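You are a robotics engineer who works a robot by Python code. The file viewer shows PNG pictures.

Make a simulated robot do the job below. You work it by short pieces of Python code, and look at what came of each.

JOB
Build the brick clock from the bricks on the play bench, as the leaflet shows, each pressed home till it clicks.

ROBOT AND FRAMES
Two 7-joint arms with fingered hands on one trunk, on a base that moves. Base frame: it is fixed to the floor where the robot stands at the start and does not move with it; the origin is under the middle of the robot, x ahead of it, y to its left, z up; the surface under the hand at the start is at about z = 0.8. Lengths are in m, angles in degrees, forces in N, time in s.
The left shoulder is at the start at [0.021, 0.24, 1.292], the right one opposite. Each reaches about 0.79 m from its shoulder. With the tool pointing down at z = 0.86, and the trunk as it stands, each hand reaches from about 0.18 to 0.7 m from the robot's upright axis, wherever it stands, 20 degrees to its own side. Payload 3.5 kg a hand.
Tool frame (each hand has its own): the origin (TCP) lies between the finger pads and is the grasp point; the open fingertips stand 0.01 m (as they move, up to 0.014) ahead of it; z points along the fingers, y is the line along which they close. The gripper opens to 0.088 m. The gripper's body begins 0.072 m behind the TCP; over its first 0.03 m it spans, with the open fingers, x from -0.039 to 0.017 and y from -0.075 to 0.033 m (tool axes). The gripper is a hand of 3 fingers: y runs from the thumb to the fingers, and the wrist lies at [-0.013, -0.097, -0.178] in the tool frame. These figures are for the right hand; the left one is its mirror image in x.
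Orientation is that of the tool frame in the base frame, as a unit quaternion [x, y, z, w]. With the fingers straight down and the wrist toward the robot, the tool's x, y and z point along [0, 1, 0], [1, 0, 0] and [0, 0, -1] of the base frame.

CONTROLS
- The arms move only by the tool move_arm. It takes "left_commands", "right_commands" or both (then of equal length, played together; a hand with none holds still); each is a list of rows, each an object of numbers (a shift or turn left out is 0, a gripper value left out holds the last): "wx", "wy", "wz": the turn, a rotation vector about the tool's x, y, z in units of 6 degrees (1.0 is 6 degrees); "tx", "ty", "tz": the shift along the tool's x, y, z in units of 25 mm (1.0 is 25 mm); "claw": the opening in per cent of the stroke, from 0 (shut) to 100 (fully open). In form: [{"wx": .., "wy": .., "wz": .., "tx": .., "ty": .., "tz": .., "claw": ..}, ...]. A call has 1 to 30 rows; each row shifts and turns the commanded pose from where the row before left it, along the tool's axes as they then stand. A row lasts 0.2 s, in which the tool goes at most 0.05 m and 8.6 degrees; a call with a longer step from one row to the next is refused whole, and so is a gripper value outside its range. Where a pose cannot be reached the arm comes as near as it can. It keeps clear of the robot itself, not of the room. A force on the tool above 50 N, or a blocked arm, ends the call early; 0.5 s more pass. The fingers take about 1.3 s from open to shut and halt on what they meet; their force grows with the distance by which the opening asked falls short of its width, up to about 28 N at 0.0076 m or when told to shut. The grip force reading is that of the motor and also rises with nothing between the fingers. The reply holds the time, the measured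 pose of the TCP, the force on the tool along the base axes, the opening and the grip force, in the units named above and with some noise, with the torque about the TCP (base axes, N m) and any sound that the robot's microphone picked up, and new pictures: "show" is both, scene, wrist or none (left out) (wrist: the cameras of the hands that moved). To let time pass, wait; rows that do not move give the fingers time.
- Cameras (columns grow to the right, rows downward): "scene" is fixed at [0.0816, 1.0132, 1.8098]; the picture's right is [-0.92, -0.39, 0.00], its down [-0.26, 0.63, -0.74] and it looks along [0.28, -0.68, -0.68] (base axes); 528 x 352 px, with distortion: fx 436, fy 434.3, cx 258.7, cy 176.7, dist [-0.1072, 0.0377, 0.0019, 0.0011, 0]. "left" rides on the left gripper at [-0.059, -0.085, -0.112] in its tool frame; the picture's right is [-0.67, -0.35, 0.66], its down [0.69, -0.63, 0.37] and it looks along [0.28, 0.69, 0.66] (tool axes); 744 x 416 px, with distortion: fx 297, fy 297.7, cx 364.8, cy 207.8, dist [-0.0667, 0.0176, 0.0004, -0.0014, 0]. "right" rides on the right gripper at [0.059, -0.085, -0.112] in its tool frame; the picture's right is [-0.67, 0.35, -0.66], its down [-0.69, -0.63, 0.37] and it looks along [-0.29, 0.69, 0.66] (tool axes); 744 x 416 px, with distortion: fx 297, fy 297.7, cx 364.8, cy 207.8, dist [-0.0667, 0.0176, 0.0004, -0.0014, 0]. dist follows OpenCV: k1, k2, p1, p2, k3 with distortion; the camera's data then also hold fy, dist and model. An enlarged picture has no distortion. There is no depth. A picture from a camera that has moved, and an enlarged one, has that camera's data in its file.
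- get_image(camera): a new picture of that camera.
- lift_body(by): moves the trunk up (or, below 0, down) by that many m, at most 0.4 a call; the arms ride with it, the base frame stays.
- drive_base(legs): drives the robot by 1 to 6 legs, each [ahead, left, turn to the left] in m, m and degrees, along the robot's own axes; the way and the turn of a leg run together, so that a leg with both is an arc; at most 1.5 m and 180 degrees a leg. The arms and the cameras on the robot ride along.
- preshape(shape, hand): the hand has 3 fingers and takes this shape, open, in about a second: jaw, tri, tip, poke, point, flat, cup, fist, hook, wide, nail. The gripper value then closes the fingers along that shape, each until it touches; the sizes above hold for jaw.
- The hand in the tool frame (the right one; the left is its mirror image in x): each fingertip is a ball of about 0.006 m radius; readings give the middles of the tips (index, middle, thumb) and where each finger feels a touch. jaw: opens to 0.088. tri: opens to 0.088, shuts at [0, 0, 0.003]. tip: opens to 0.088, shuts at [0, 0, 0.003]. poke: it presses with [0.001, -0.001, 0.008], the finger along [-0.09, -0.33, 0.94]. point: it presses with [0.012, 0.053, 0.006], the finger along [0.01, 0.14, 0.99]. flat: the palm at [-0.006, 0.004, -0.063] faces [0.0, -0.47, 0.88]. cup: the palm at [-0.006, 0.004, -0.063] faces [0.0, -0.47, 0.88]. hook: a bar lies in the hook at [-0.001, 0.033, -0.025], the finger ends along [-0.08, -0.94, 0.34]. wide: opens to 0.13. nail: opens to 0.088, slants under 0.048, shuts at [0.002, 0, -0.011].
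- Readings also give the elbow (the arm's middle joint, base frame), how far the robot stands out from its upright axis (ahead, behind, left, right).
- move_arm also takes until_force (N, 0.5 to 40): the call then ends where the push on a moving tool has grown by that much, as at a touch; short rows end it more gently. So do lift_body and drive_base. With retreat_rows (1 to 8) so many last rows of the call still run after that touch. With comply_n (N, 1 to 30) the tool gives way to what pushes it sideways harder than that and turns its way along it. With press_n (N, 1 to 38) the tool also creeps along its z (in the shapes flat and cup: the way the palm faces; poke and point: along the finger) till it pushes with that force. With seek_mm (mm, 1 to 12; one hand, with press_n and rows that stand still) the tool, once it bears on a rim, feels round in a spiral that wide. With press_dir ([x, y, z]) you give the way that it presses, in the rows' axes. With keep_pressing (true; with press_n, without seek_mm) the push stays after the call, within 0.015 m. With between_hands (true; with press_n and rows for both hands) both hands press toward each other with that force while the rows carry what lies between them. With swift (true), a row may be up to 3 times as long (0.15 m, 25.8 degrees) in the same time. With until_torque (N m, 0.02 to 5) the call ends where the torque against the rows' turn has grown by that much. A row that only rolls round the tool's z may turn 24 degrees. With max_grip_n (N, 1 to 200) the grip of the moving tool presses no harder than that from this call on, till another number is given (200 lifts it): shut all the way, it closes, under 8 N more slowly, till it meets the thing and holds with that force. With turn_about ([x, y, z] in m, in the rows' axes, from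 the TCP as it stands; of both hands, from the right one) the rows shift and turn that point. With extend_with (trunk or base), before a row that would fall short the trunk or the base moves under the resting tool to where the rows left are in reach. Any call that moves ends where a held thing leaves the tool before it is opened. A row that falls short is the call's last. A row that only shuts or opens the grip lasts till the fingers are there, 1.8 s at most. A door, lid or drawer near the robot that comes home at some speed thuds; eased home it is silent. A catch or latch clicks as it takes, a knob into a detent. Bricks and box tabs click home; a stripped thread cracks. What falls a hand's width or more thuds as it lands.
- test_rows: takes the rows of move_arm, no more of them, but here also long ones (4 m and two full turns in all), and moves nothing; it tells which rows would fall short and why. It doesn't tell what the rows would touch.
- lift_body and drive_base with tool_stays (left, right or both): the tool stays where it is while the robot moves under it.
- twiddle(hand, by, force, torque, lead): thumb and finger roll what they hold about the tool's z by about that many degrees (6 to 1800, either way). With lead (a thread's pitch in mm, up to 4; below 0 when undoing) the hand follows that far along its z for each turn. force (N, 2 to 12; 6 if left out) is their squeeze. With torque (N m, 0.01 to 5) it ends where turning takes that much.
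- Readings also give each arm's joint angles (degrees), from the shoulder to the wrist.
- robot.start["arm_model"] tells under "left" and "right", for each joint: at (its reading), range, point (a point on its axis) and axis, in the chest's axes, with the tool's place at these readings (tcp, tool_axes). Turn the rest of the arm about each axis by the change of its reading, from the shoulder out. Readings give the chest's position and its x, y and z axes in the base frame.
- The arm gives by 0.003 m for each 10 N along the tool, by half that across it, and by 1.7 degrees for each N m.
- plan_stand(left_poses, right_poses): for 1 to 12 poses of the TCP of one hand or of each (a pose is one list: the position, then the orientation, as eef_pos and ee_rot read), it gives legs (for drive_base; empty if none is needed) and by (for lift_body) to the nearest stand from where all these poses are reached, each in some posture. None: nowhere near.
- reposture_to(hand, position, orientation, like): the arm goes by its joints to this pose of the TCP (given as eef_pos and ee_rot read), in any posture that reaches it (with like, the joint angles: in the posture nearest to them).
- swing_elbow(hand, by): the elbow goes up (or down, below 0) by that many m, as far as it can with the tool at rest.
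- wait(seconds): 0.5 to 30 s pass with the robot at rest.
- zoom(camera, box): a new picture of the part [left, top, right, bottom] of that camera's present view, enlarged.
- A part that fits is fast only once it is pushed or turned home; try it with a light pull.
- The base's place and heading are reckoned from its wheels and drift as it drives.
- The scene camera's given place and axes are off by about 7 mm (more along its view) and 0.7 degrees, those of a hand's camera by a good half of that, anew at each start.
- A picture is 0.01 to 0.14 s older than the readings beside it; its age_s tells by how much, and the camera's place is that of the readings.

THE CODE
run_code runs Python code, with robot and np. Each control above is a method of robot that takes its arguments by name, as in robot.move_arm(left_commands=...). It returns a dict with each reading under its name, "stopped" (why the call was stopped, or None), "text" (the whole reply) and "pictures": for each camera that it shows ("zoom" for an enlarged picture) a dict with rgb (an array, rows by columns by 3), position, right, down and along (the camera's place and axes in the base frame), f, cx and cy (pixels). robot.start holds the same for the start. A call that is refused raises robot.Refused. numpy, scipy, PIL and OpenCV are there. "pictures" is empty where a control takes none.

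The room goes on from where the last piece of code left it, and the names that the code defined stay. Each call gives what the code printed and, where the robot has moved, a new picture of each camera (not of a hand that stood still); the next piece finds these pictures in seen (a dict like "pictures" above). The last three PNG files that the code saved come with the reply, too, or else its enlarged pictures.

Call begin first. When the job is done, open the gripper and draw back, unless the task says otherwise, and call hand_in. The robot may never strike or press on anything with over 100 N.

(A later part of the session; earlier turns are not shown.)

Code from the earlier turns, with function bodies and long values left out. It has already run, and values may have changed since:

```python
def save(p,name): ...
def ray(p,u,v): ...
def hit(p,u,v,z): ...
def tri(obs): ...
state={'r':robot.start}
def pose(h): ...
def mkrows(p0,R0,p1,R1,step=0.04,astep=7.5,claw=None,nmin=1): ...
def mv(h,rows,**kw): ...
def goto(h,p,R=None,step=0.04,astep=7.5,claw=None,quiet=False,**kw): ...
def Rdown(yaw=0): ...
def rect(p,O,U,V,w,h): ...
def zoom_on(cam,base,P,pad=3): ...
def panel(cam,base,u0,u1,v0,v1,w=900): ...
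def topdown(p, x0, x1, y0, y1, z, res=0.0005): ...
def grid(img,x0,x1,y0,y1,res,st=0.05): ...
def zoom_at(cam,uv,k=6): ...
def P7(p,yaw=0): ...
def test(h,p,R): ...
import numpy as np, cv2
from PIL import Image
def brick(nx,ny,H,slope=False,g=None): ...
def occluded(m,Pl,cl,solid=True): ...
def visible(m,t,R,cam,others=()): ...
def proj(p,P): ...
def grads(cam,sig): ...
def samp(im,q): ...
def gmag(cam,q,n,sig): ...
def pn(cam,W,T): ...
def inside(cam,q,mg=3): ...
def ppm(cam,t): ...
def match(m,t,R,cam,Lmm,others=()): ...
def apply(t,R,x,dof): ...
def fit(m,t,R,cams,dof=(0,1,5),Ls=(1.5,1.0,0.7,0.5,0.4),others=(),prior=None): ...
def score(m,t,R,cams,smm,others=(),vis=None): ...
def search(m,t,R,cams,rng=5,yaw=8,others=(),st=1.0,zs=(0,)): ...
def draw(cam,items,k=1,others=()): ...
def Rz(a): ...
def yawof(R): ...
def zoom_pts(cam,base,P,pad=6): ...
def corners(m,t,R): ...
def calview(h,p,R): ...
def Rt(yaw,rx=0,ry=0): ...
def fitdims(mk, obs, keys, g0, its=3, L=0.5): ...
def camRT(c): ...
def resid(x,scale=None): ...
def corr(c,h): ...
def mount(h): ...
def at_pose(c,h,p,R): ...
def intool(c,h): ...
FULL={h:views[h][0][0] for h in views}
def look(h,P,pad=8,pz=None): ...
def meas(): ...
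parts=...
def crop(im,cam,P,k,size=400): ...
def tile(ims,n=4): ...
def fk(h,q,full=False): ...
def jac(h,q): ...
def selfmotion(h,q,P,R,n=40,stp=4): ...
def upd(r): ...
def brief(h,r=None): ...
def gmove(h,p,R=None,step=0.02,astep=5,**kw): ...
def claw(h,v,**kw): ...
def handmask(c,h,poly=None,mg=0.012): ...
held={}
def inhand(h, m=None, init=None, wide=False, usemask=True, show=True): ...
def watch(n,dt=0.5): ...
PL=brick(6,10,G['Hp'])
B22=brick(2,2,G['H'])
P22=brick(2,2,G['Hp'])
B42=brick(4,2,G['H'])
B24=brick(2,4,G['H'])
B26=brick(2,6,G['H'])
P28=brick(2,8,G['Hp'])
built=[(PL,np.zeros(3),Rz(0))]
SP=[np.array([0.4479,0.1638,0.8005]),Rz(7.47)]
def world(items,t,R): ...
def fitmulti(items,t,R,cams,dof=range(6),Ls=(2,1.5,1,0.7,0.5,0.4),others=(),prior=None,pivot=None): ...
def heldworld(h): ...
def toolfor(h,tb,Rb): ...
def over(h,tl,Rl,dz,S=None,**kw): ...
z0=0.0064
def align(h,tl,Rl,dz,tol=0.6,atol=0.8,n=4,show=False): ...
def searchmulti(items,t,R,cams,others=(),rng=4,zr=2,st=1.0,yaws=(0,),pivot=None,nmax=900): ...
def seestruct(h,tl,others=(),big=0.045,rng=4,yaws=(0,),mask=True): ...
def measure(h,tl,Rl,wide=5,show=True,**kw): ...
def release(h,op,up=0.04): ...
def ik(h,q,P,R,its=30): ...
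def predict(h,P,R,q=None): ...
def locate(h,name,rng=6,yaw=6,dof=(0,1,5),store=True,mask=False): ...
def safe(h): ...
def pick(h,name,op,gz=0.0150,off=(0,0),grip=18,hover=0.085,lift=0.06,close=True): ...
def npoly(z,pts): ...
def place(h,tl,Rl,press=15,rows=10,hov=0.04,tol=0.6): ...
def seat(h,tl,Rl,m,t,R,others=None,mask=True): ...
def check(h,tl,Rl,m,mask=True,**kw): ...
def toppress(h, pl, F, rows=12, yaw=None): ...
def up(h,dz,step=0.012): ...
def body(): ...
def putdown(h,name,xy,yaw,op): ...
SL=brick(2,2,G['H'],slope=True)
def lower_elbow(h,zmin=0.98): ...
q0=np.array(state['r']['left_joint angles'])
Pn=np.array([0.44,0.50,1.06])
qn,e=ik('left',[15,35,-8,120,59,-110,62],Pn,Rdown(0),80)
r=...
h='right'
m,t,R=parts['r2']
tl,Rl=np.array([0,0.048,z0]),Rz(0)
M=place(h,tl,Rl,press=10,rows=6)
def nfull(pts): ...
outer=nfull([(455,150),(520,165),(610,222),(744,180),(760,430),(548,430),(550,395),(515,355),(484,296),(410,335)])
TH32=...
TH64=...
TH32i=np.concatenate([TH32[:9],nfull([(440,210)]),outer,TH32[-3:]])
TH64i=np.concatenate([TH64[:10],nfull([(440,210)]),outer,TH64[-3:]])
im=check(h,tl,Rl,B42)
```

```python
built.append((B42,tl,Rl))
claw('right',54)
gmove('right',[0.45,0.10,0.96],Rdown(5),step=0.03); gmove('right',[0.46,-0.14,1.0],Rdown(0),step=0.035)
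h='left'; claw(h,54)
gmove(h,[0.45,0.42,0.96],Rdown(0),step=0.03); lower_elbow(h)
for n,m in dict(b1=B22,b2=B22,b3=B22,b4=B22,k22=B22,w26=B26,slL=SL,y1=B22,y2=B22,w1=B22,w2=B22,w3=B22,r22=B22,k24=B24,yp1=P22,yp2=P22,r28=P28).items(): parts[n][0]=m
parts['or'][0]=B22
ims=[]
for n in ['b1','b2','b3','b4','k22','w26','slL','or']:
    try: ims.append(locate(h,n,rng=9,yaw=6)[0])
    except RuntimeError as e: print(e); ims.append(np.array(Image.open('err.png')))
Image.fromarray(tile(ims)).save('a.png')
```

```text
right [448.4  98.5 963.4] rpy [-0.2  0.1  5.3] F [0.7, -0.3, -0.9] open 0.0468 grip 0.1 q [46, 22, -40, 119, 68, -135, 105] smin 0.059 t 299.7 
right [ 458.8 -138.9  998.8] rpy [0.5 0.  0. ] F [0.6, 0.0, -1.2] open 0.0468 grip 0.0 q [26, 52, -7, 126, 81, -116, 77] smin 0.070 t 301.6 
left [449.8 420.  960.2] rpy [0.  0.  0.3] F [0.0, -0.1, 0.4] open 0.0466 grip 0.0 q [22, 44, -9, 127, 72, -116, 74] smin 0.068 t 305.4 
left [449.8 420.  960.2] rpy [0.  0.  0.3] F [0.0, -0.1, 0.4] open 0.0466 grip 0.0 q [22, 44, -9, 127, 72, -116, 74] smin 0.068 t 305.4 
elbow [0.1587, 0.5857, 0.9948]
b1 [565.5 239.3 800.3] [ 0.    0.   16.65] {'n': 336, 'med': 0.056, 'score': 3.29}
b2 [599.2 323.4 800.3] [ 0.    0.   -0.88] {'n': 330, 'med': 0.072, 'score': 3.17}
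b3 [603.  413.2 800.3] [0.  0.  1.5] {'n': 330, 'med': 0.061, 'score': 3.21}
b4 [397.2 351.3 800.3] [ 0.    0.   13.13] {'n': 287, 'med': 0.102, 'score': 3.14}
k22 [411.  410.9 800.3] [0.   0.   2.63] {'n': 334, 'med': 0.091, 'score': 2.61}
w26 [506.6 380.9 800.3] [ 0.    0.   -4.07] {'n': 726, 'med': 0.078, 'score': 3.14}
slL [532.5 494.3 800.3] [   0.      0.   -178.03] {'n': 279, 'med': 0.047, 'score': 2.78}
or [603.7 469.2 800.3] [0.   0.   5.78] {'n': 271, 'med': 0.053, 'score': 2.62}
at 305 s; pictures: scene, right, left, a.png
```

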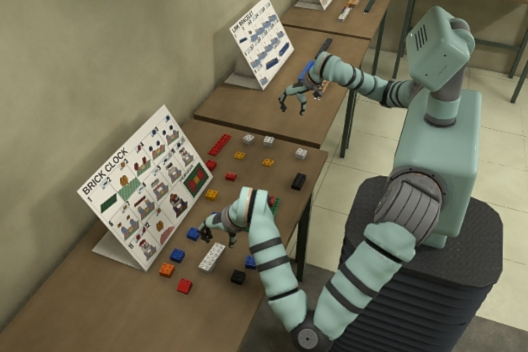

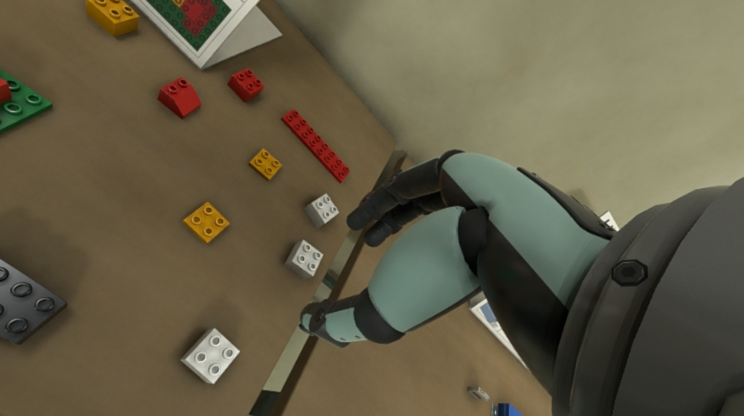

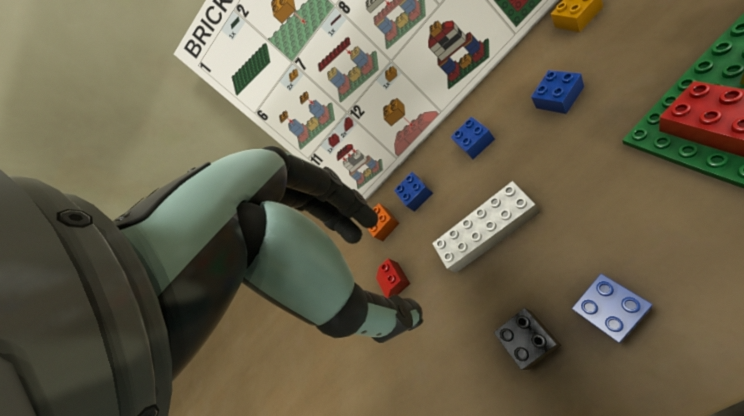

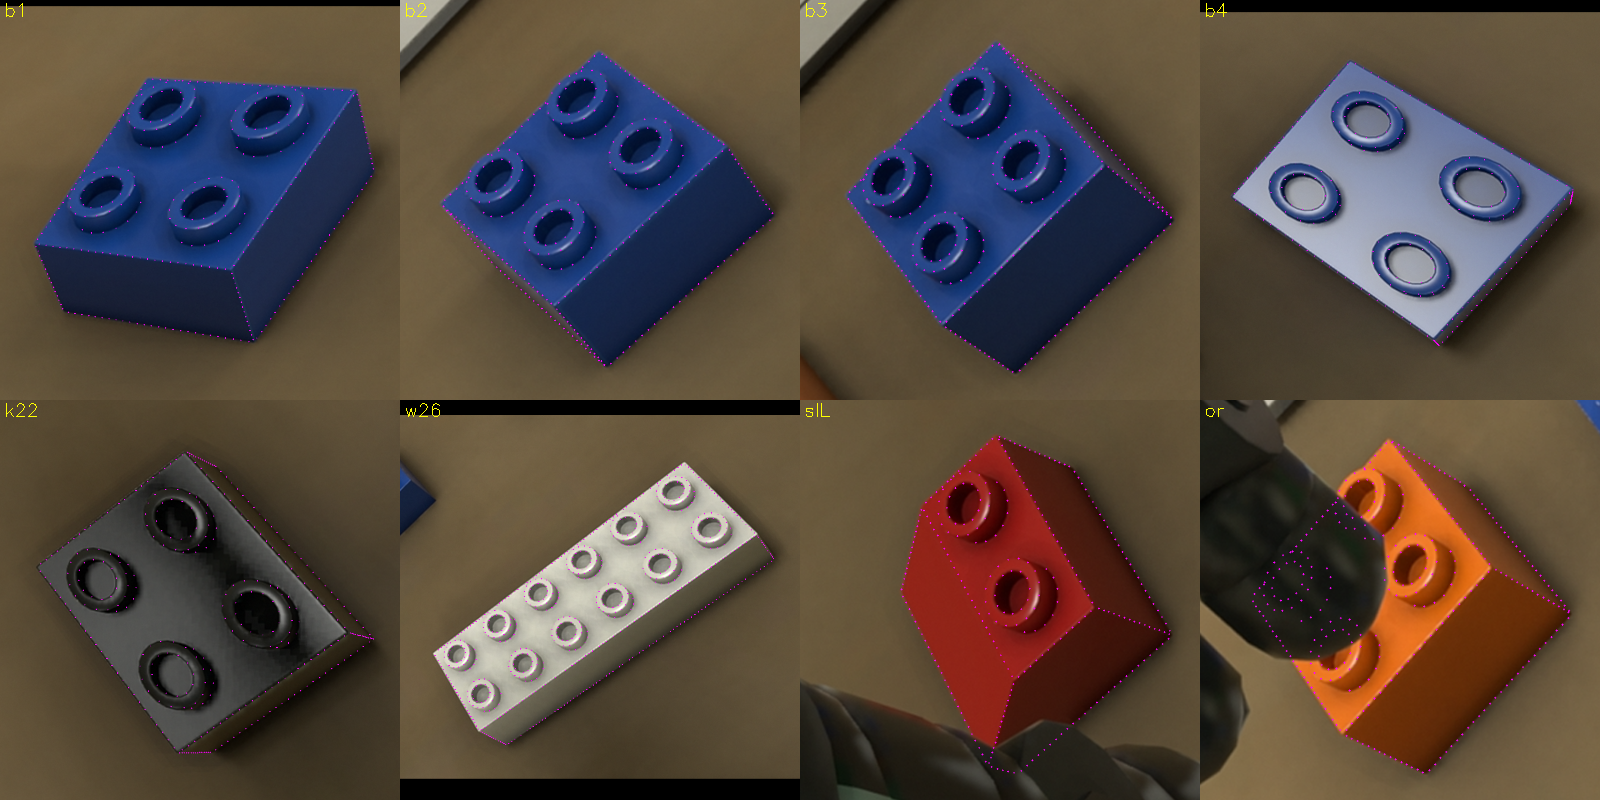

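```python
def top(): return SP[0][2]+max(tl_[2]+m['H'] for m,tl_,_ in built)+0.005
def transit(h,p,R,clear=0.05):
    z=max(top()+clear,p[2],0.89); p0,R0=pose(h)
    if p0[2]<z-0.004: gmove(h,[p0[0],p0[1],z],R0,step=0.015,quiet=True)
    gmove(h,[p[0],p[1],max(z,min(p0[2],z+0.02))],R,step=0.028,astep=6,quiet=True)
    q=state['r'][h+'_joint angles']
    if abs(q[5])<62 and state['r'][h+'_elbow'][2]>1.05: lower_elbow(h,state['r'][h+'_elbow'][2]-0.06)
    safe(h)
def fetch(h,name,op=54,**kw):
    m,t,R=parts[name]
    transit(h,t+[0,0,0.1],Rdown(yawof(R)))
    pick(h,name,op,**kw); return inhand(h,wide=6)
def bring(h,tl,Rl):
    p,Rt_=toolfor(h,SP[1].apply(tl+np.array([0,0,0.05]))+SP[0],SP[1]*Rl); transit(h,p,Rt_); return inhand(h,wide=5)
def finish(h,tl,Rl,op=52):
    m=held[h][0]; release(h,op,0.055); im=check(h,tl,Rl,m); built.append((m,tl,Rl)); return im
def build(h,name,tl,Rl=Rz(0),press=15,**kw):
    a=fetch(h,name,**kw); b=bring(h,tl,Rl); M=place(h,tl,Rl,press=press)
    if not(M['click'] and M['e'][2]<0.0009):
        Image.fromarray(M['im2']).save('a.png'); raise RuntimeError('no click')
    im=finish(h,tl,Rl); Image.fromarray(im).save('a.png')
THUMB=TH32i
build('left','b1',np.array([0,-0.048,z0+0.0192]),gz=0.016)
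```

```text
left [565.2 240.5 886.2] rpy [ 0.2  0.1 16.3] F [0.4, 0.6, -0.2] open 0.0466 grip 0.0 q [47, 16, -34, 87, 42, -111, 95] smin 0.102 t 309.0 
b1 [563.4 240.1 801.8] [ 0.    0.   16.67] {'n': 336, 'med': 0.046, 'score': 3.14}
b1 [562.7 239.8 800.3] [ 0.    0.   16.77] {'n': 299, 'med': 0.033, 'score': 2.6}
left [563.4 240.4 816.5] rpy [-0.1  0.1 16.8] F [-0.6, -0.3, 0.6] open 0.0466 grip 0.0 q [44, 16, -41, 79, 34, -97, 94] smin 0.109 t 312.7 
left [563.4 240.3 816.7] rpy [-0.1  0.2 16.8] F [-0.5, -0.5, 0.0] open 0.0253 grip 18.0 q [44, 16, -41, 79, 34, -97, 94] smin 0.109 t 315.0 
[[-0.0046, 0.0186, 0.0025], [0.009, 0.0192, 0.0022], [0.0003, -0.0194, 0.0018]]
left [563.9 239.8 877. ] rpy [-0.1  0.2 16.8] F [-0.4, 0.8, -0.4] open 0.0253 grip 17.7 q [46, 16, -36, 87, 41, -110, 96] smin 0.102 t 317.1 
in hand [ -0.25   0.27 -15.51] [-0.26  0.13  0.51] {'n': 225, 'med': 0.031, 'score': 3.05}
in hand [ -0.36   0.56 -15.41] [-0.18  0.39 -0.4 ] {'n': 222, 'med': 0.039, 'score': 3.05}
left [457.  117.8 881.8] rpy [-0.2 -0.3  8. ] F [-0.5, 0.0, -0.1] open 0.0261 grip 18.5 q [45, 7, -50, 98, 45, -126, 113] smin 0.089 t 320.0 
  OFFSET [-0.96  0.58 12.27] [ 0.25  0.29 -0.11]
  OFFSET [-0.34 -0.11  7.11] [-0.08 -0.24 -0.13]
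   >> stopped in row 8 (left hand): the force on the tool changed by as much as was asked; the commanded pose now lies on the row's line, as far along as the tool got
  OFFSET [-0.2  -0.09  3.26] [ 0.41 -0.54  0.22]
   >> heard: click
left [457.1 116.2 840.4] rpy [ 0.1 -1.   8. ] F [0.7, 1.3, 14.9] open 0.0265 grip 18.1 q [44, 8, -55, 93, 39, -116, 111] smin 0.098 t 326.4 
in hand [ -0.74   0.57 -13.53] [0.11 0.75 0.18] {'n': 214, 'med': 0.039, 'score': 2.84}
struct [449.5 163.9 801.4] [-0.09  0.04  8.24] {'n': 2881, 'med': 0.075}
  OFFSET [ 0.15  0.23 -0.26] [ 0.29 -0.27 -0.03]
eased [-1.01, 1.63, 15.53] [2.8, 0.5, 6.9]
left [456.9 115.9 840.7] rpy [ 0.1 -0.7  7.9] F [-0.1, 0.7, 0.1] open 0.0456 grip 0.0 q [44, 8, -54, 93, 39, -117, 111] smin 0.098 t 330.5 
left [456.9 116.8 894.6] rpy [ 0.1 -0.7  7.9] F [-0.4, -0.1, 0.6] open 0.0456 grip 0.2 q [44, 5, -47, 99, 44, -130, 112] smin 0.089 t 333.2 
struct [450.1 163.3 800.5] [-0.13  0.18  7.84] {'n': 3543, 'med': 0.076}
SEAT [ 0.01  0.12 -0.18] [ 0.   -0.14  0.03] {'n': 287, 'med': 0.053, 'score': 3.09}
at 333 s; pictures: scene, left, a.png
```

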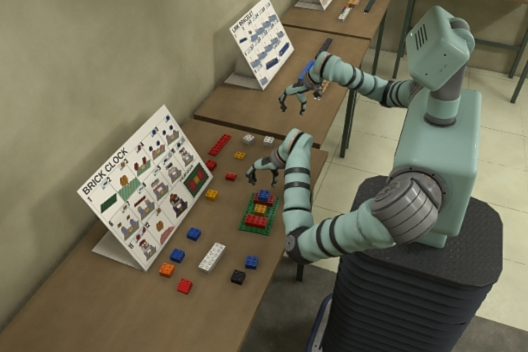

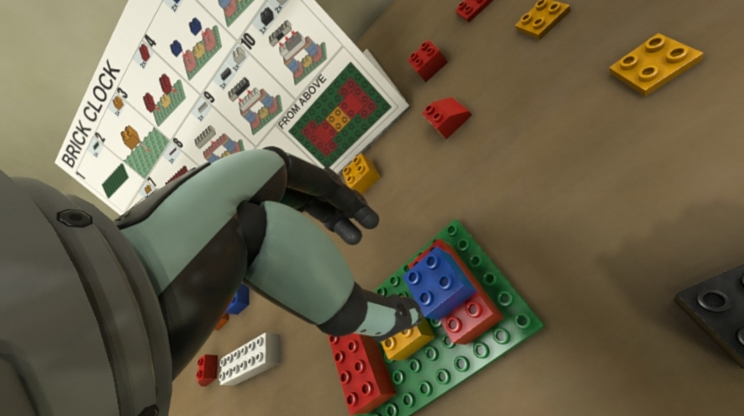

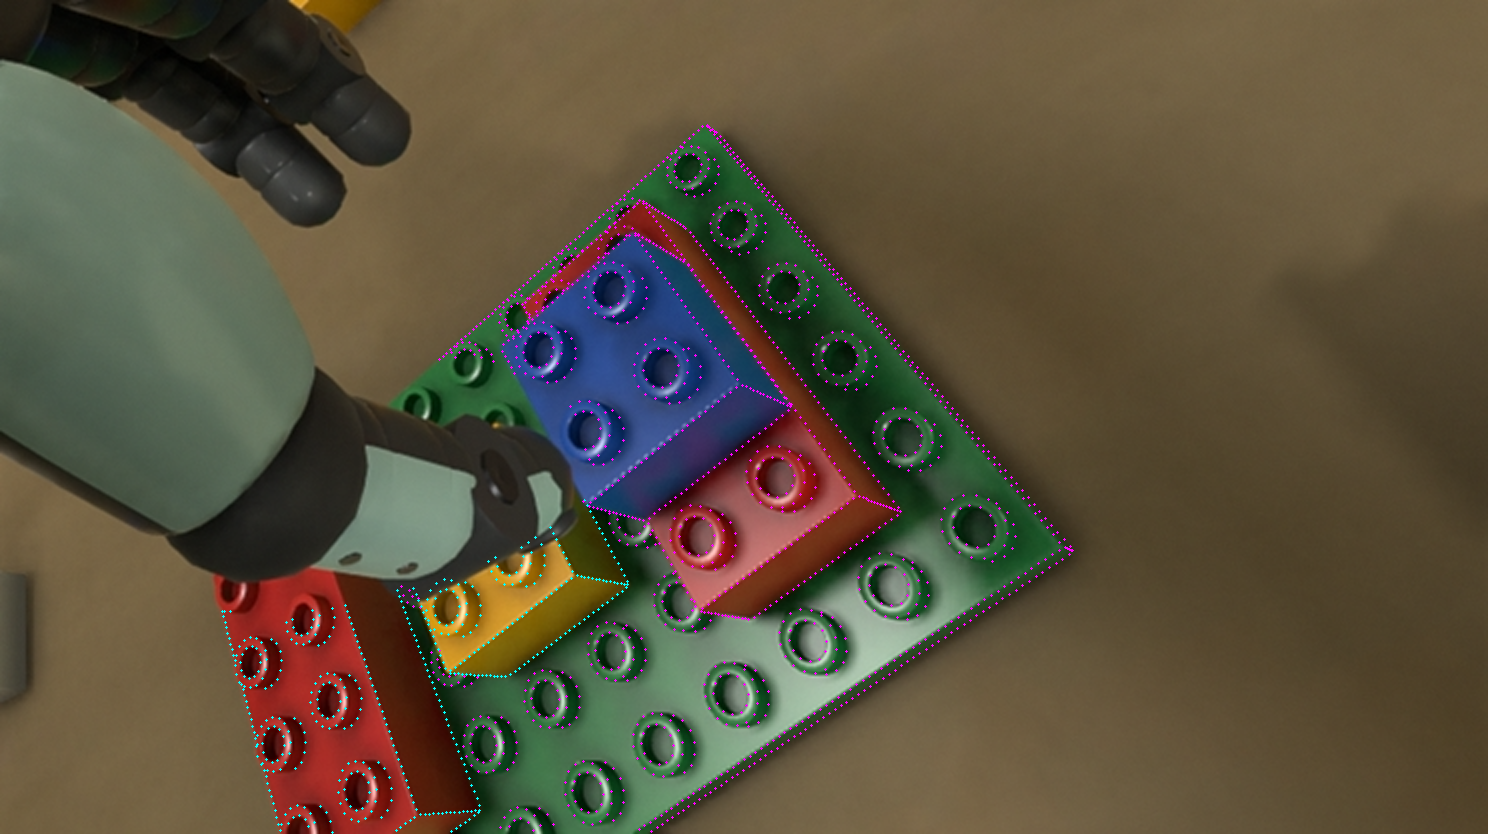

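```python
build('left','b2',np.array([0,0.048,z0+0.0192]),gz=0.016)
```

```text
left [599.9 323.2 885. ] rpy [ 0.   0.  -0.5] F [0.1, -0.1, -0.2] open 0.0456 grip 0.0 q [48, 34, -38, 85, 53, -85, 68] smin 0.096 t 337.0 
b2 [596.8 323.5 800.2] [ 0.    0.   -0.92] {'n': 338, 'med': 0.04, 'score': 3.03}
b2 [598.2 321.7 801.5] [ 0.  0. -1.] {'n': 308, 'med': 0.028, 'score': 2.65}
left [598.  323.7 816. ] rpy [-0.1  0.1 -1.1] F [-0.1, -0.4, -0.5] open 0.0471 grip 0.1 q [45, 32, -42, 78, 45, -73, 64] smin 0.087 t 341.1 
left [598.1 323.8 816.2] rpy [ 0.   0.  -1.1] F [-0.6, 0.3, -0.4] open 0.0245 grip 17.8 q [45, 32, -42, 78, 45, -73, 64] smin 0.087 t 343.4 
[[-0.0065, 0.0179, 0.0027], [0.0096, 0.0194, 0.0038], [0.0012, -0.0197, 0.0022]]
left [599.  323.7 877.2] rpy [ 0.  0. -1.] F [0.5, 0.1, 0.0] open 0.0243 grip 17.8 q [48, 34, -38, 85, 52, -83, 67] smin 0.095 t 345.4 
in hand [ -0.54  -0.76 -15.75] [ 1.01  0.79 -0.77] {'n': 231, 'med': 0.037, 'score': 2.93}
in hand [ -0.46  -0.81 -15.93] [ 1.13  0.69 -0.8 ] {'n': 236, 'med': 0.036, 'score': 2.99}
left [444.6 213.4 881.7] rpy [-1.2 -0.7  8.7] F [-1.1, -0.1, 0.8] open 0.0243 grip 17.8 q [37, 22, -46, 114, 48, -126, 110] smin 0.075 t 349.1 
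  OFFSET [-0.65 -1.46 12.2 ] [-0.08  0.21  0.13]
  OFFSET [-0.02  0.38  6.89] [-0.05  0.22 -0.37]
   >> stopped in row 6 (left hand): the force on the tool changed by as much as was asked; the commanded pose now lies on the row's line, as far along as the tool got
  OFFSET [-0.22 -0.07  3.39] [-0.19  0.23  0.07]
   >> heard: click
left [443.7 212.5 840.9] rpy [-1.1 -1.   8.4] F [0.4, 0.5, 14.4] open 0.0255 grip 17.8 q [36, 24, -51, 110, 41, -114, 109] smin 0.084 t 355.3 
in hand [ -1.31   0.31 -13.83] [ 1.41  1.05 -0.13] {'n': 220, 'med': 0.034, 'score': 2.88}
struct [449.5 164.8 801.5] [0.  0.  8.2] {'n': 4299, 'med': 0.088}
  OFFSET [ 0.02  0.09 -0.09] [0.28 0.07 0.  ]
eased [0.67, 1.24, 13.83] [1.1, -2.3, 6.5]
left [444.3 212.8 842.3] rpy [-1.1 -0.8  8.3] F [-0.2, -0.5, -0.5] open 0.0452 grip 0.1 q [36, 24, -51, 110, 42, -115, 108] smin 0.083 t 359.2 
left [443.8 212.3 895.8] rpy [-1.2 -0.7  8.2] F [0.1, 0.1, -0.9] open 0.045 grip 0.1 q [37, 21, -44, 116, 51, -129, 110] smin 0.071 t 362.0 
struct [449.5 164.7 800.7] [-0.08  0.    7.87] {'n': 4895, 'med': 0.088}
SEAT [ 0.09  0.17 -0.31] [0.14 0.09 0.11] {'n': 268, 'med': 0.046, 'score': 3.06}
at 362 s; pictures: scene, left, a.png
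```

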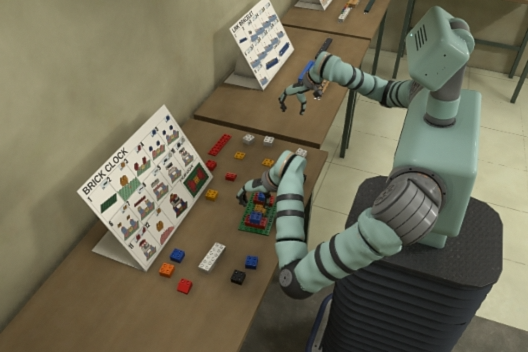

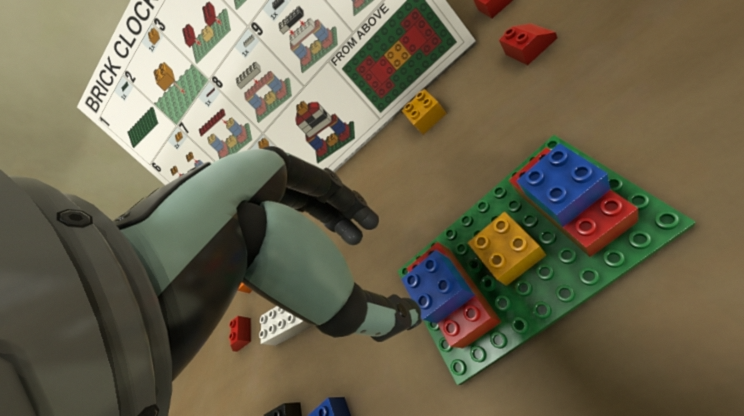

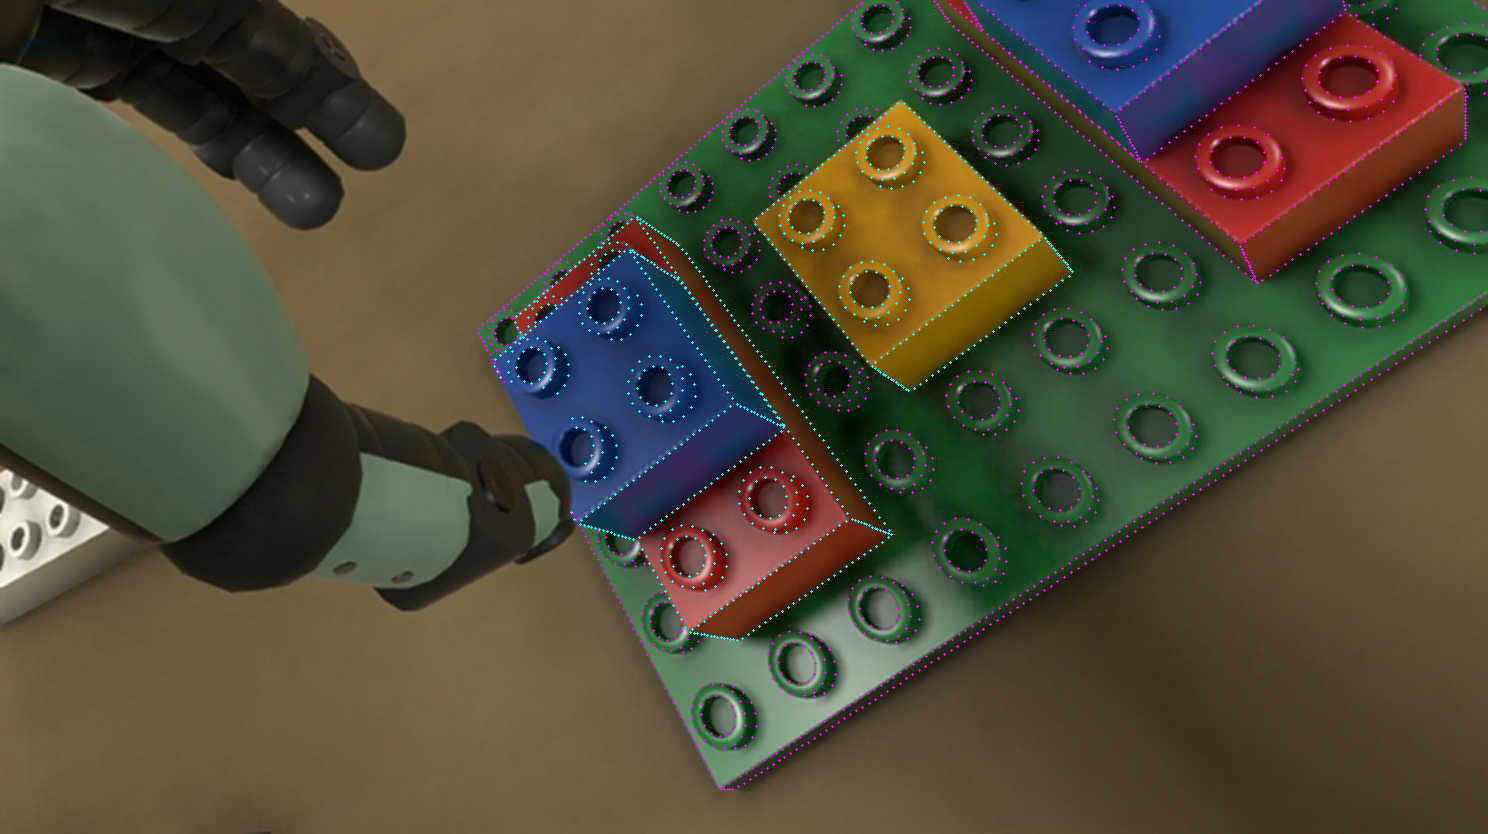

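```python
build('left','b3',np.array([0,-0.048,z0+0.0384]),gz=0.016)
build('left','b4',np.array([0,0.048,z0+0.0384]),gz=0.016)
```

```text
left [602.2 412.4 884.9] rpy [-0.  -0.2  1.3] F [0.1, 0.5, 0.0] open 0.045 grip 0.1 q [44, 43, -32, 85, 57, -79, 59] smin 0.090 t 365.9 
b3 [600.5 411.4 800.8] [0.   0.   1.26] {'n': 341, 'med': 0.04, 'score': 3.04}
b3 [600.4 413.  800. ] [0.   0.   1.28] {'n': 318, 'med': 0.036, 'score': 2.72}
left [600.8 412.4 817.7] rpy [-0.  -0.2  1.3] F [-0.5, 0.4, -0.5] open 0.0468 grip 0.1 q [41, 39, -35, 77, 49, -68, 55] smin 0.081 t 369.6 
left [600.8 412.7 817.9] rpy [-0.  -0.2  1.3] F [0.8, -0.6, 0.7] open 0.0239 grip 17.7 q [41, 39, -35, 77, 49, -68, 55] smin 0.081 t 371.9 
[[-0.0049, 0.0181, 0.0021], [0.0103, 0.0194, 0.0032], [0.0005, -0.0203, 0.002]]
left [599.2 411.9 877.6] rpy [ 0.2 -0.2  1.5] F [-0.4, -0.5, -1.1] open 0.0239 grip 17.9 q [43, 42, -32, 85, 56, -79, 59] smin 0.090 t 373.9 
in hand [ -0.9    0.59 -16.6 ] [ 0.45  1.1  -0.08] {'n': 228, 'med': 0.037, 'score': 3.04}
in hand [ -0.97   0.49 -16.71] [ 0.34  0.81 -0.22] {'n': 220, 'med': 0.033, 'score': 2.98}
left [456.9 117.5 900.8] rpy [-0.6 -1.   7.9] F [-0.1, 0.1, -0.2] open 0.0229 grip 18.4 q [48, 9, -51, 100, 51, -130, 118] smin 0.082 t 378.3 
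  OFFSET [-2.35  0.08 11.07] [-0.54 -1.11 -0.09]
  OFFSET [ 0.36 -0.26  7.32] [-0.19 -0.07 -0.07]
   >> stopped in row 6 (left hand): the force on the tool changed by as much as was asked; the commanded pose now lies on the row's line, as far along as the tool got
  OFFSET [ 0.31 -0.61  4.21] [-0.13 -0.1  -0.03]
   >> heard: click
left [458.6 118.1 860.8] rpy [ 0.2 -0.1  8.4] F [0.8, -1.2, 14.9] open 0.024 grip 17.6 q [48, 10, -56, 95, 47, -121, 117] smin 0.090 t 384.0 
in hand [ -2.21  -0.56 -14.37] [-0.75  0.21 -0.22] {'n': 222, 'med': 0.04, 'score': 2.62}
struct [450.3 165.2 801.2] [-0.08  0.03  8.02] {'n': 3512, 'med': 0.076}
  OFFSET [-0.57 -0.38  0.39] [-0.44  0.08  0.2 ]
eased [0.85, -0.41, 15.42] [0.0, -1.4, 5.4]
left [459.1 116.8 863.4] rpy [0.2 0.1 8.3] F [-1.0, 0.7, 0.3] open 0.045 grip 0.1 q [48, 10, -55, 95, 47, -122, 116] smin 0.090 t 387.9 
left [459.9 116.2 916.8] rpy [ 0.1 -0.2  8.3] F [0.2, -0.6, 0.3] open 0.0451 grip 0.2 q [50, 8, -49, 100, 55, -135, 120] smin 0.076 t 390.6 
struct [449.9 163.2 799.6] [ 0.01 -0.35  8.49] {'n': 3432, 'med': 0.164}
SEAT [ 0.99 -0.    0.35] [0.06 0.87 0.79] {'n': 279, 'med': 0.051, 'score': 2.74}
left [399.9 351.1 883.6] rpy [-0.3 -0.1 13.3] F [-0.7, -0.1, 0.6] open 0.0451 grip 0.0 q [24, 46, -38, 132, 54, -119, 110] smin 0.061 t 394.0 
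b4 [396.6 351.4 801. ] [ 0.    0.   13.22] {'n': 335, 'med': 0.04, 'score': 2.99}
b4 [397.3 351.6 799.9] [ 0.    0.   13.25] {'n': 315, 'med': 0.036, 'score': 2.6}
left [396.  350.7 815.9] rpy [-0.2  0.1 13.3] F [-0.1, -0.5, 0.5] open 0.0466 grip 0.0 q [21, 46, -45, 124, 39, -103, 106] smin 0.074 t 397.8 
left [396.  350.9 815.9] rpy [-0.2  0.1 13.3] F [0.5, 0.5, 0.5] open 0.0251 grip 18.1 q [20, 46, -45, 124, 39, -103, 106] smin 0.074 t 400.1 
[[-0.0054, 0.0192, 0.003], [0.0098, 0.0189, 0.0034], [0.0003, -0.0196, 0.002]]
left [395.1 351.  876.8] rpy [-0.2  0.  13.3] F [-0.5, -0.1, -0.3] open 0.025 grip 17.9 q [23, 46, -39, 132, 52, -117, 110] smin 0.062 t 402.2 
in hand [ -0.12  -0.05 -15.27] [-0.24  0.86  0.95] {'n': 227, 'med': 0.035, 'score': 3.04}
in hand [ -0.08  -0.05 -15.28] [-0.25  0.67  0.89] {'n': 224, 'med': 0.037, 'score': 2.99}
left [443.8 210.8 899.5] rpy [ 0.  -1.1  7.2] F [0.3, 0.3, -0.8] open 0.0251 grip 18.2 q [42, 24, -49, 116, 56, -129, 116] smin 0.068 t 405.8 
  OFFSET [-0.93  0.15 11.82] [ 2.1  -0.47  0.97]
  OFFSET [-0.07  0.72  6.81] [ 0.36 -0.74 -2.05]
  OFFSET [-0.43 -0.87  8.29] [-0.15  0.09 -0.04]
  OFFSET [ 0.02 -0.13  6.8 ] [-1.55  0.65 -0.07]
   >> stopped in row 7 (left hand): the force on the tool changed by as much as was asked; the commanded pose now lies on the row's line, as far along as the tool got
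  OFFSET [-0.15 -0.06  3.31] [-0.6   0.83  0.37]
   >> heard: click
left [443.6 210.8 858.9] rpy [-1.9  0.3  8.6] F [0.2, 1.0, 13.2] open 0.0245 grip 17.5 q [40, 26, -52, 112, 49, -118, 114] smin 0.077 t 413.2 
in hand [ -0.51   0.68 -13.87] [ 2.06 -0.4   1.12] {'n': 222, 'med': 0.029, 'score': 2.72}
struct [450.6 163.4 800.6] [ 0.01 -0.02  9.5 ] {'n': 4913, 'med': 0.086}
  OFFSET [ 0.33  0.12 -0.35] [ 0.13 -0.03  0.22]
eased [-0.8, 1.12, 13.54] [-0.4, 0.5, 6.8]
left [443.9 211.  860.2] rpy [-1.8  0.4  8.6] F [0.4, -0.4, -0.6] open 0.045 grip 0.1 q [40, 26, -52, 112, 50, -119, 114] smin 0.076 t 417.2 
left [445.9 210.9 915.7] rpy [-1.8  0.4  8.6] F [-1.1, 0.0, -0.3] open 0.045 grip 0.0 q [42, 23, -45, 117, 60, -134, 117] smin 0.063 t 419.7 
struct [452.7 162.2 801.6] [-0.26 -0.84 10.27] {'n': 4294, 'med': 0.199}
SEAT [ 0.6   0.27 -0.71] [0.64 0.69 0.95] {'n': 259, 'med': 0.034, 'score': 2.81}
at 420 s; pictures: scene, left, a.png
```

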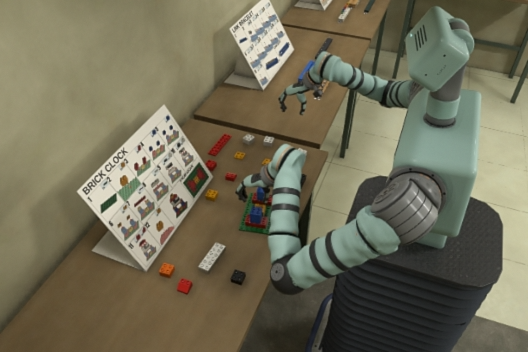

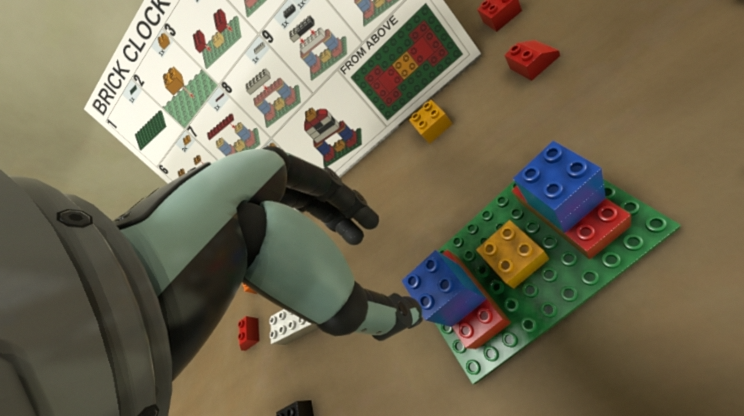

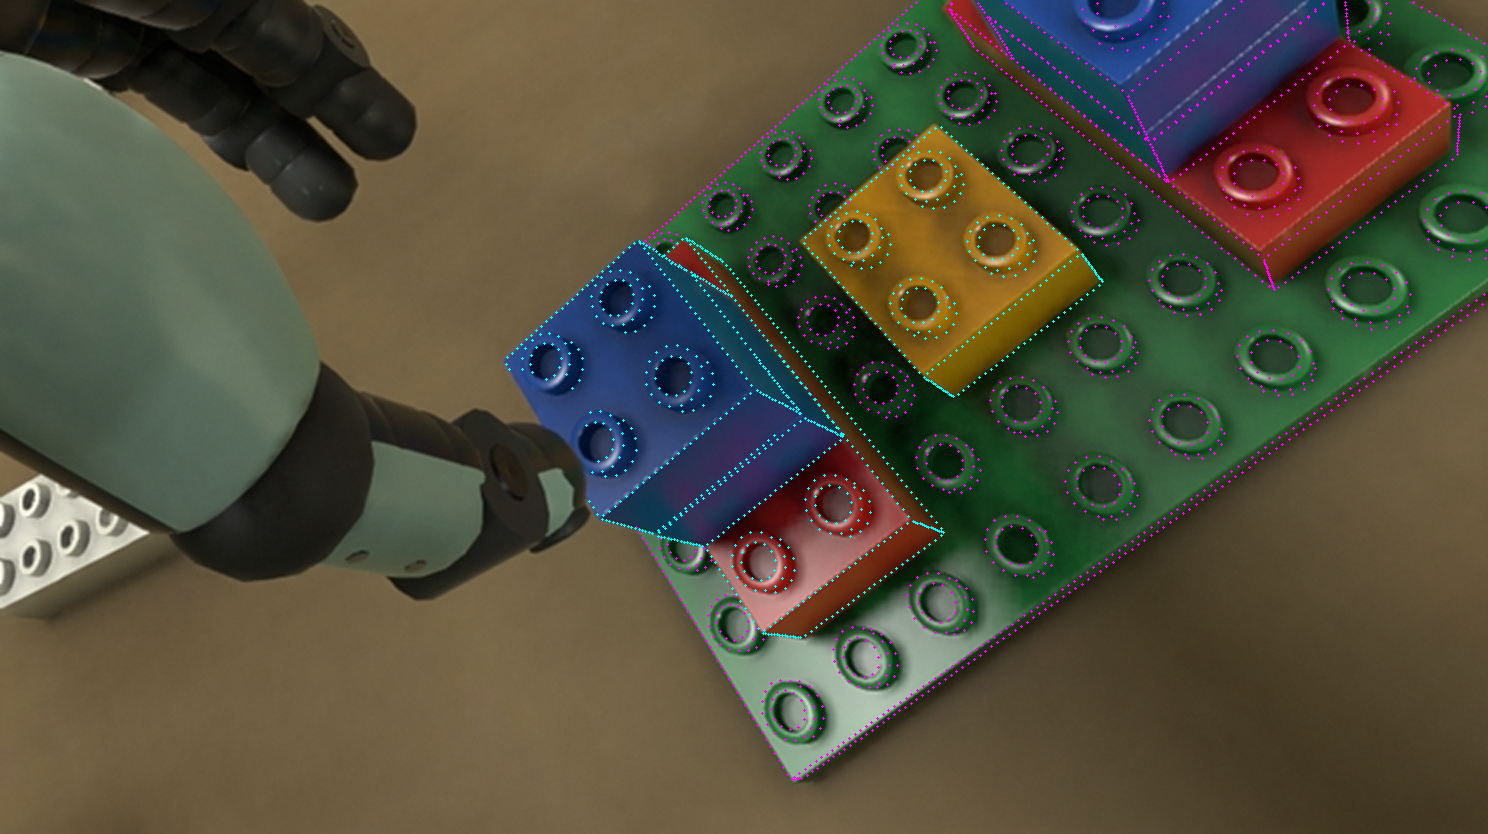

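```python
def seestruct(h,tl,others=(),big=0.045,rng=4,yaws=(-0.8,0,0.8),mask=True):
    tw=SP[1].apply(tl)+SP[0]
    box=np.array([[x,y,z] for x in(-big,big) for y in(-big,big) for z in(-0.02,0.02)])+tw
    c=look(h,box,4); c2=look(h,corners(PL,*SP),4)
    if mask: handmask(c,h,mg=0.02);handmask(c2,h,mg=0.02)
    best=None
    for yw,rg in((yaws,rng),(np.arange(-4,4.1,0.8),rng+2)):
        t,R=searchmulti(built,SP[0],SP[1],[c,c2],others,rng=rg,yaws=yw,pivot=tl,nmax=600)
        t,R,info=fitmulti(built,t,R,[c,c2],others=others,pivot=tl,Ls=(1.2,0.8),dof=(0,1,2,5))
        t,R,info=fitmulti(built,t,R,[c,c2],others=others,pivot=tl,Ls=(0.9,0.7,0.5,0.4),prior=np.array([.1,.1,.1,.3,.3,.3]))
        if best is None or info['med']<best[2]['med']: best=(t,R,info,c,c2)
        if info['med']<0.115: break
    return best
def verify(h,idx=None,mask=True):
    t,R,info,c,c2=seestruct(h,built[-1][1],mask=mask); print('struct',(t*1e3).round(1),R.as_euler('xyz',degrees=True).round(2),info)
    SP[0]=np.array([t[0],t[1],SP[0][2]]);SP[1]=Rz(yawof(R))
    for i in (idx or []):
        m,tl,Rl=built[i]; print(i,end=' '); seat(h,tl,Rl,m,t,R,others=world([b for j,b in enumerate(built) if j not in(0,i)],t,R),mask=mask)
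    return draw(c2,world(built,t,R),2)
gmove('left',[0.44,0.26,0.95],Rdown(5))
Image.fromarray(verify('left',[6,7])).save('a.png')
```

```text
left [438.8 260.5 950.7] rpy [-0.1  0.2  5.3] F [-0.7, 0.3, -0.6] open 0.045 grip 0.0 q [41, 31, -38, 125, 71, -139, 115] smin 0.051 t 421.0 
struct [451.1 162.4 800.8] [ 0.08  0.1  11.02] {'n': 5673, 'med': 0.094}
6 SEAT [ 0.36 -0.29 -0.63] [-0.12 -0.41  0.03] {'n': 295, 'med': 0.041, 'score': 3.23}
7 SEAT [0.   0.   0.13] [ 0.12 -0.18  0.12] {'n': 294, 'med': 0.072, 'score': 2.91}
at 421 s; pictures: scene, left, a.png
```

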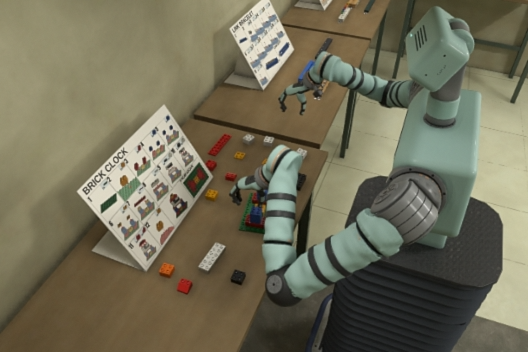

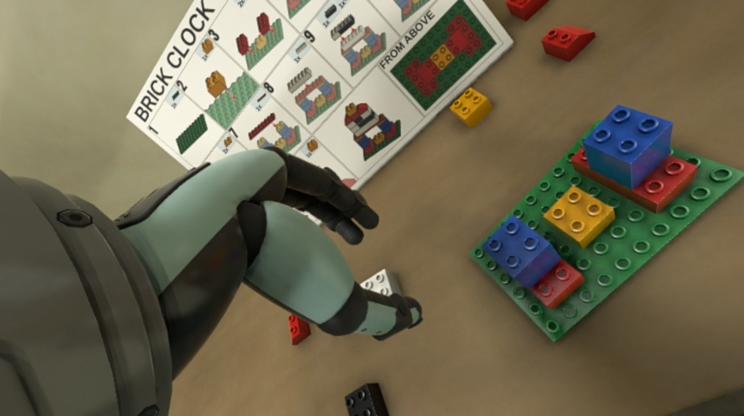

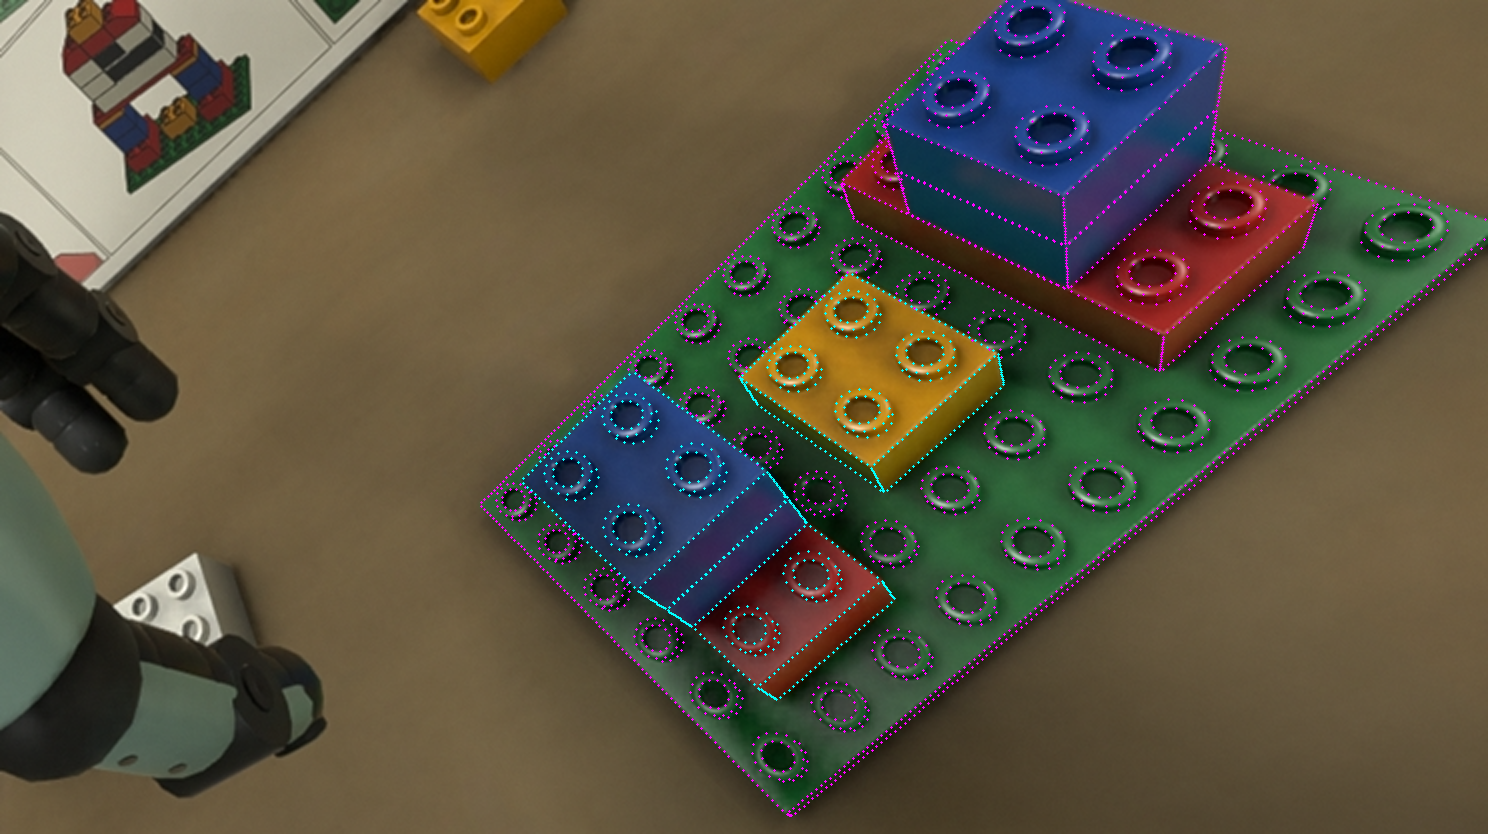

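```python
gmove('left',[0.46,0.48,0.99],Rdown(0),step=0.035)
h='right'; name='yp2'
m,t,R=parts[name]; transit(h,t+[0,0,0.1],Rdown(yawof(R)))
def thin_down(h,name,op=50,off=(0,0)):
    im=pick(h,name,op,gz=0.0135,off=off,close=False)
    r=mv(h,[dict(tz=0.04)]*8,until_force=2); brief(h); print(r[h+'_fingertips'],r.get(h+'_touch'))
    if not r['stopped']: raise RuntimeError('no touch')
    return im
im=thin_down(h,name)
r=mv(h,[dict(tz=0)]*4,press_n=3); brief(h); print(r[h+'_fingertips'],r.get(h+'_touch'))
z=zoom_at(h,(345,270),3); save(z,'a.png')
```

```text
left [459.6 481.6 989.8] rpy [-0.1 -0.2  0.2] F [-1.1, 0.1, 0.7] open 0.045 grip 0.1 q [21, 58, -4, 122, 80, -104, 67] smin 0.076 t 423.4 
right [516.1 -69.4 884.4] rpy [ 0.1  0.1 -3.4] F [0.3, -0.5, 0.2] open 0.0468 grip 0.0 q [30, 37, -25, 108, 52, -99, 73] smin 0.086 t 426.1 
yp2 [517.7 -69.2 800.8] [ 0.   0.  -3.6] {'n': 312, 'med': 0.028, 'score': 3.21}
yp2 [517.8 -69.4 800. ] [ 0.    0.   -3.64] {'n': 291, 'med': 0.027, 'score': 2.93}
right [517.4 -69.2 812.8] rpy [-0.3  0.2 -3.4] F [-1.0, -0.4, -0.4] open 0.0437 grip 0.1 q [27, 35, -30, 100, 41, -85, 68] smin 0.094 t 430.3 
   >> stopped in row 6 (right hand): the force on the tool changed by as much as was asked; the commanded pose now lies on the row's line, as far along as the tool got
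right [517.8 -69.6 812.1] rpy [-0.3 -0.  -3.4] F [0.7, -0.2, 1.1] open 0.0437 grip 0.1 q [27, 35, -30, 99, 40, -84, 68] smin 0.094 t 432.0 stopped in row 6 (right hand): the force on the tool changed by as much as was asked; the commanded pose now lies on the row's line, as far along as the tool got
[[0.0056, 0.028, 0.0026], [-0.0088, 0.0275, 0.0034], [0.0005, -0.0296, 0.0039]] [[0.0093, 0.0287, 0.0102], None, None]
right [517.8 -69.5 812. ] rpy [-0.3 -0.2 -3.5] F [-0.4, 0.1, 4.3] open 0.0443 grip 0.0 q [27, 34, -30, 99, 40, -84, 68] smin 0.094 t 432.9 
[[0.0056, 0.028, 0.0026], [-0.0088, 0.0275, 0.0034], [0.0005, -0.0296, 0.0039]] [[0.0078, 0.0304, 0.0103], [-0.0059, 0.0275, 0.0098], [0.0033, -0.0324, 0.0099]]
at 433 s; pictures: scene, right, left, a.png
```

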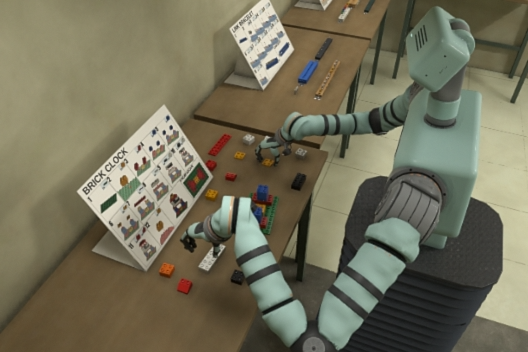

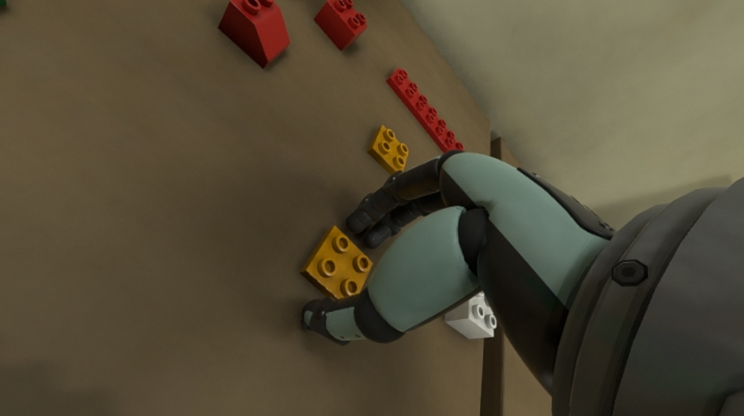

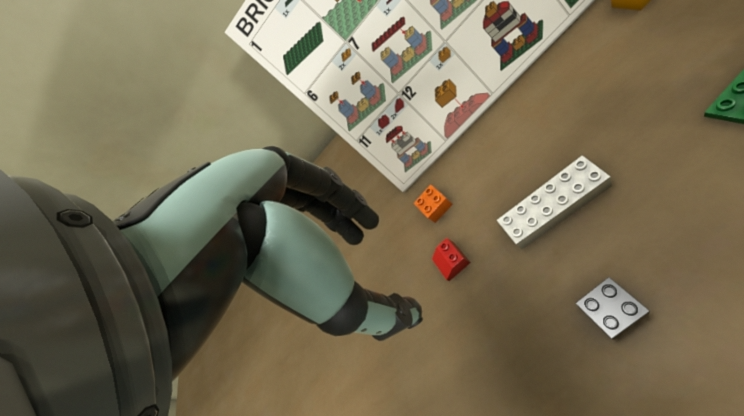

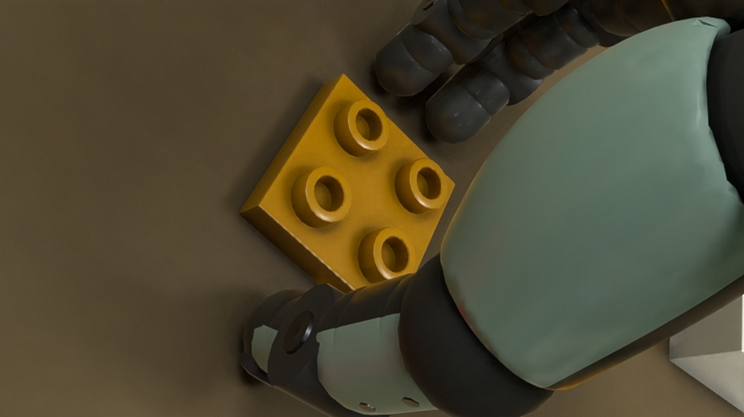

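```python
r=mv(h,[dict(claw=0)]+[dict(tz=0)]*3,press_n=3,max_grip_n=10); brief(h); print(r[h+'_fingertips'],r.get(h+'_touch'))
a=inhand(h,P22,(np.array([-0.001,0,-0.011]),Rz(0)),wide=8)
r=mv(h,[dict(tz=-0.16)]*4+[dict(tz=0)]*2); brief(h); print(r[h+'_fingertips'],r.get(h+'_touch'))
b=inhand(h,wide=8)
Image.fromarray(tile([a,b])).save('a.png')
```

```text
right [518.1 -69.8 812.3] rpy [-0.3 -0.2 -3.5] F [-0.9, -0.2, 2.9] open 0.0266 grip 10.0 q [27, 35, -30, 99, 40, -84, 68] smin 0.094 t 434.2 
[[0.0046, 0.0174, 0.0031], [-0.009, 0.018, 0.0029], [-0.0002, -0.0228, 0.0018]] [[0.0051, 0.0142, 0.0052], [-0.009, 0.0131, 0.0042], [0.0007, -0.0183, 0.0037]]
in hand [ -2.36   0.43 -10.05] [ 0.18 -0.16 -3.3 ] {'n': 221, 'med': 0.024, 'score': 3.3}
right [518.7 -69.7 823.6] rpy [-0.3 -0.  -3.5] F [0.8, 0.7, 1.1] open 0.0214 grip 9.8 q [27, 35, -29, 101, 42, -87, 69] smin 0.093 t 435.6 
[[0.0054, 0.0136, 0.0023], [-0.0083, 0.0155, 0.003], [0.0006, -0.0158, 0.0018]] [[0.0085, 0.0149, 0.0087], [-0.0113, 0.0139, 0.0087], [-0.0047, -0.0165, 0.0078]]
in hand [ -2.4    0.15 -14.06] [1.8  1.37 0.26] {'n': 219, 'med': 0.036, 'score': 3.12}
at 436 s; pictures: scene, right, a.png
```

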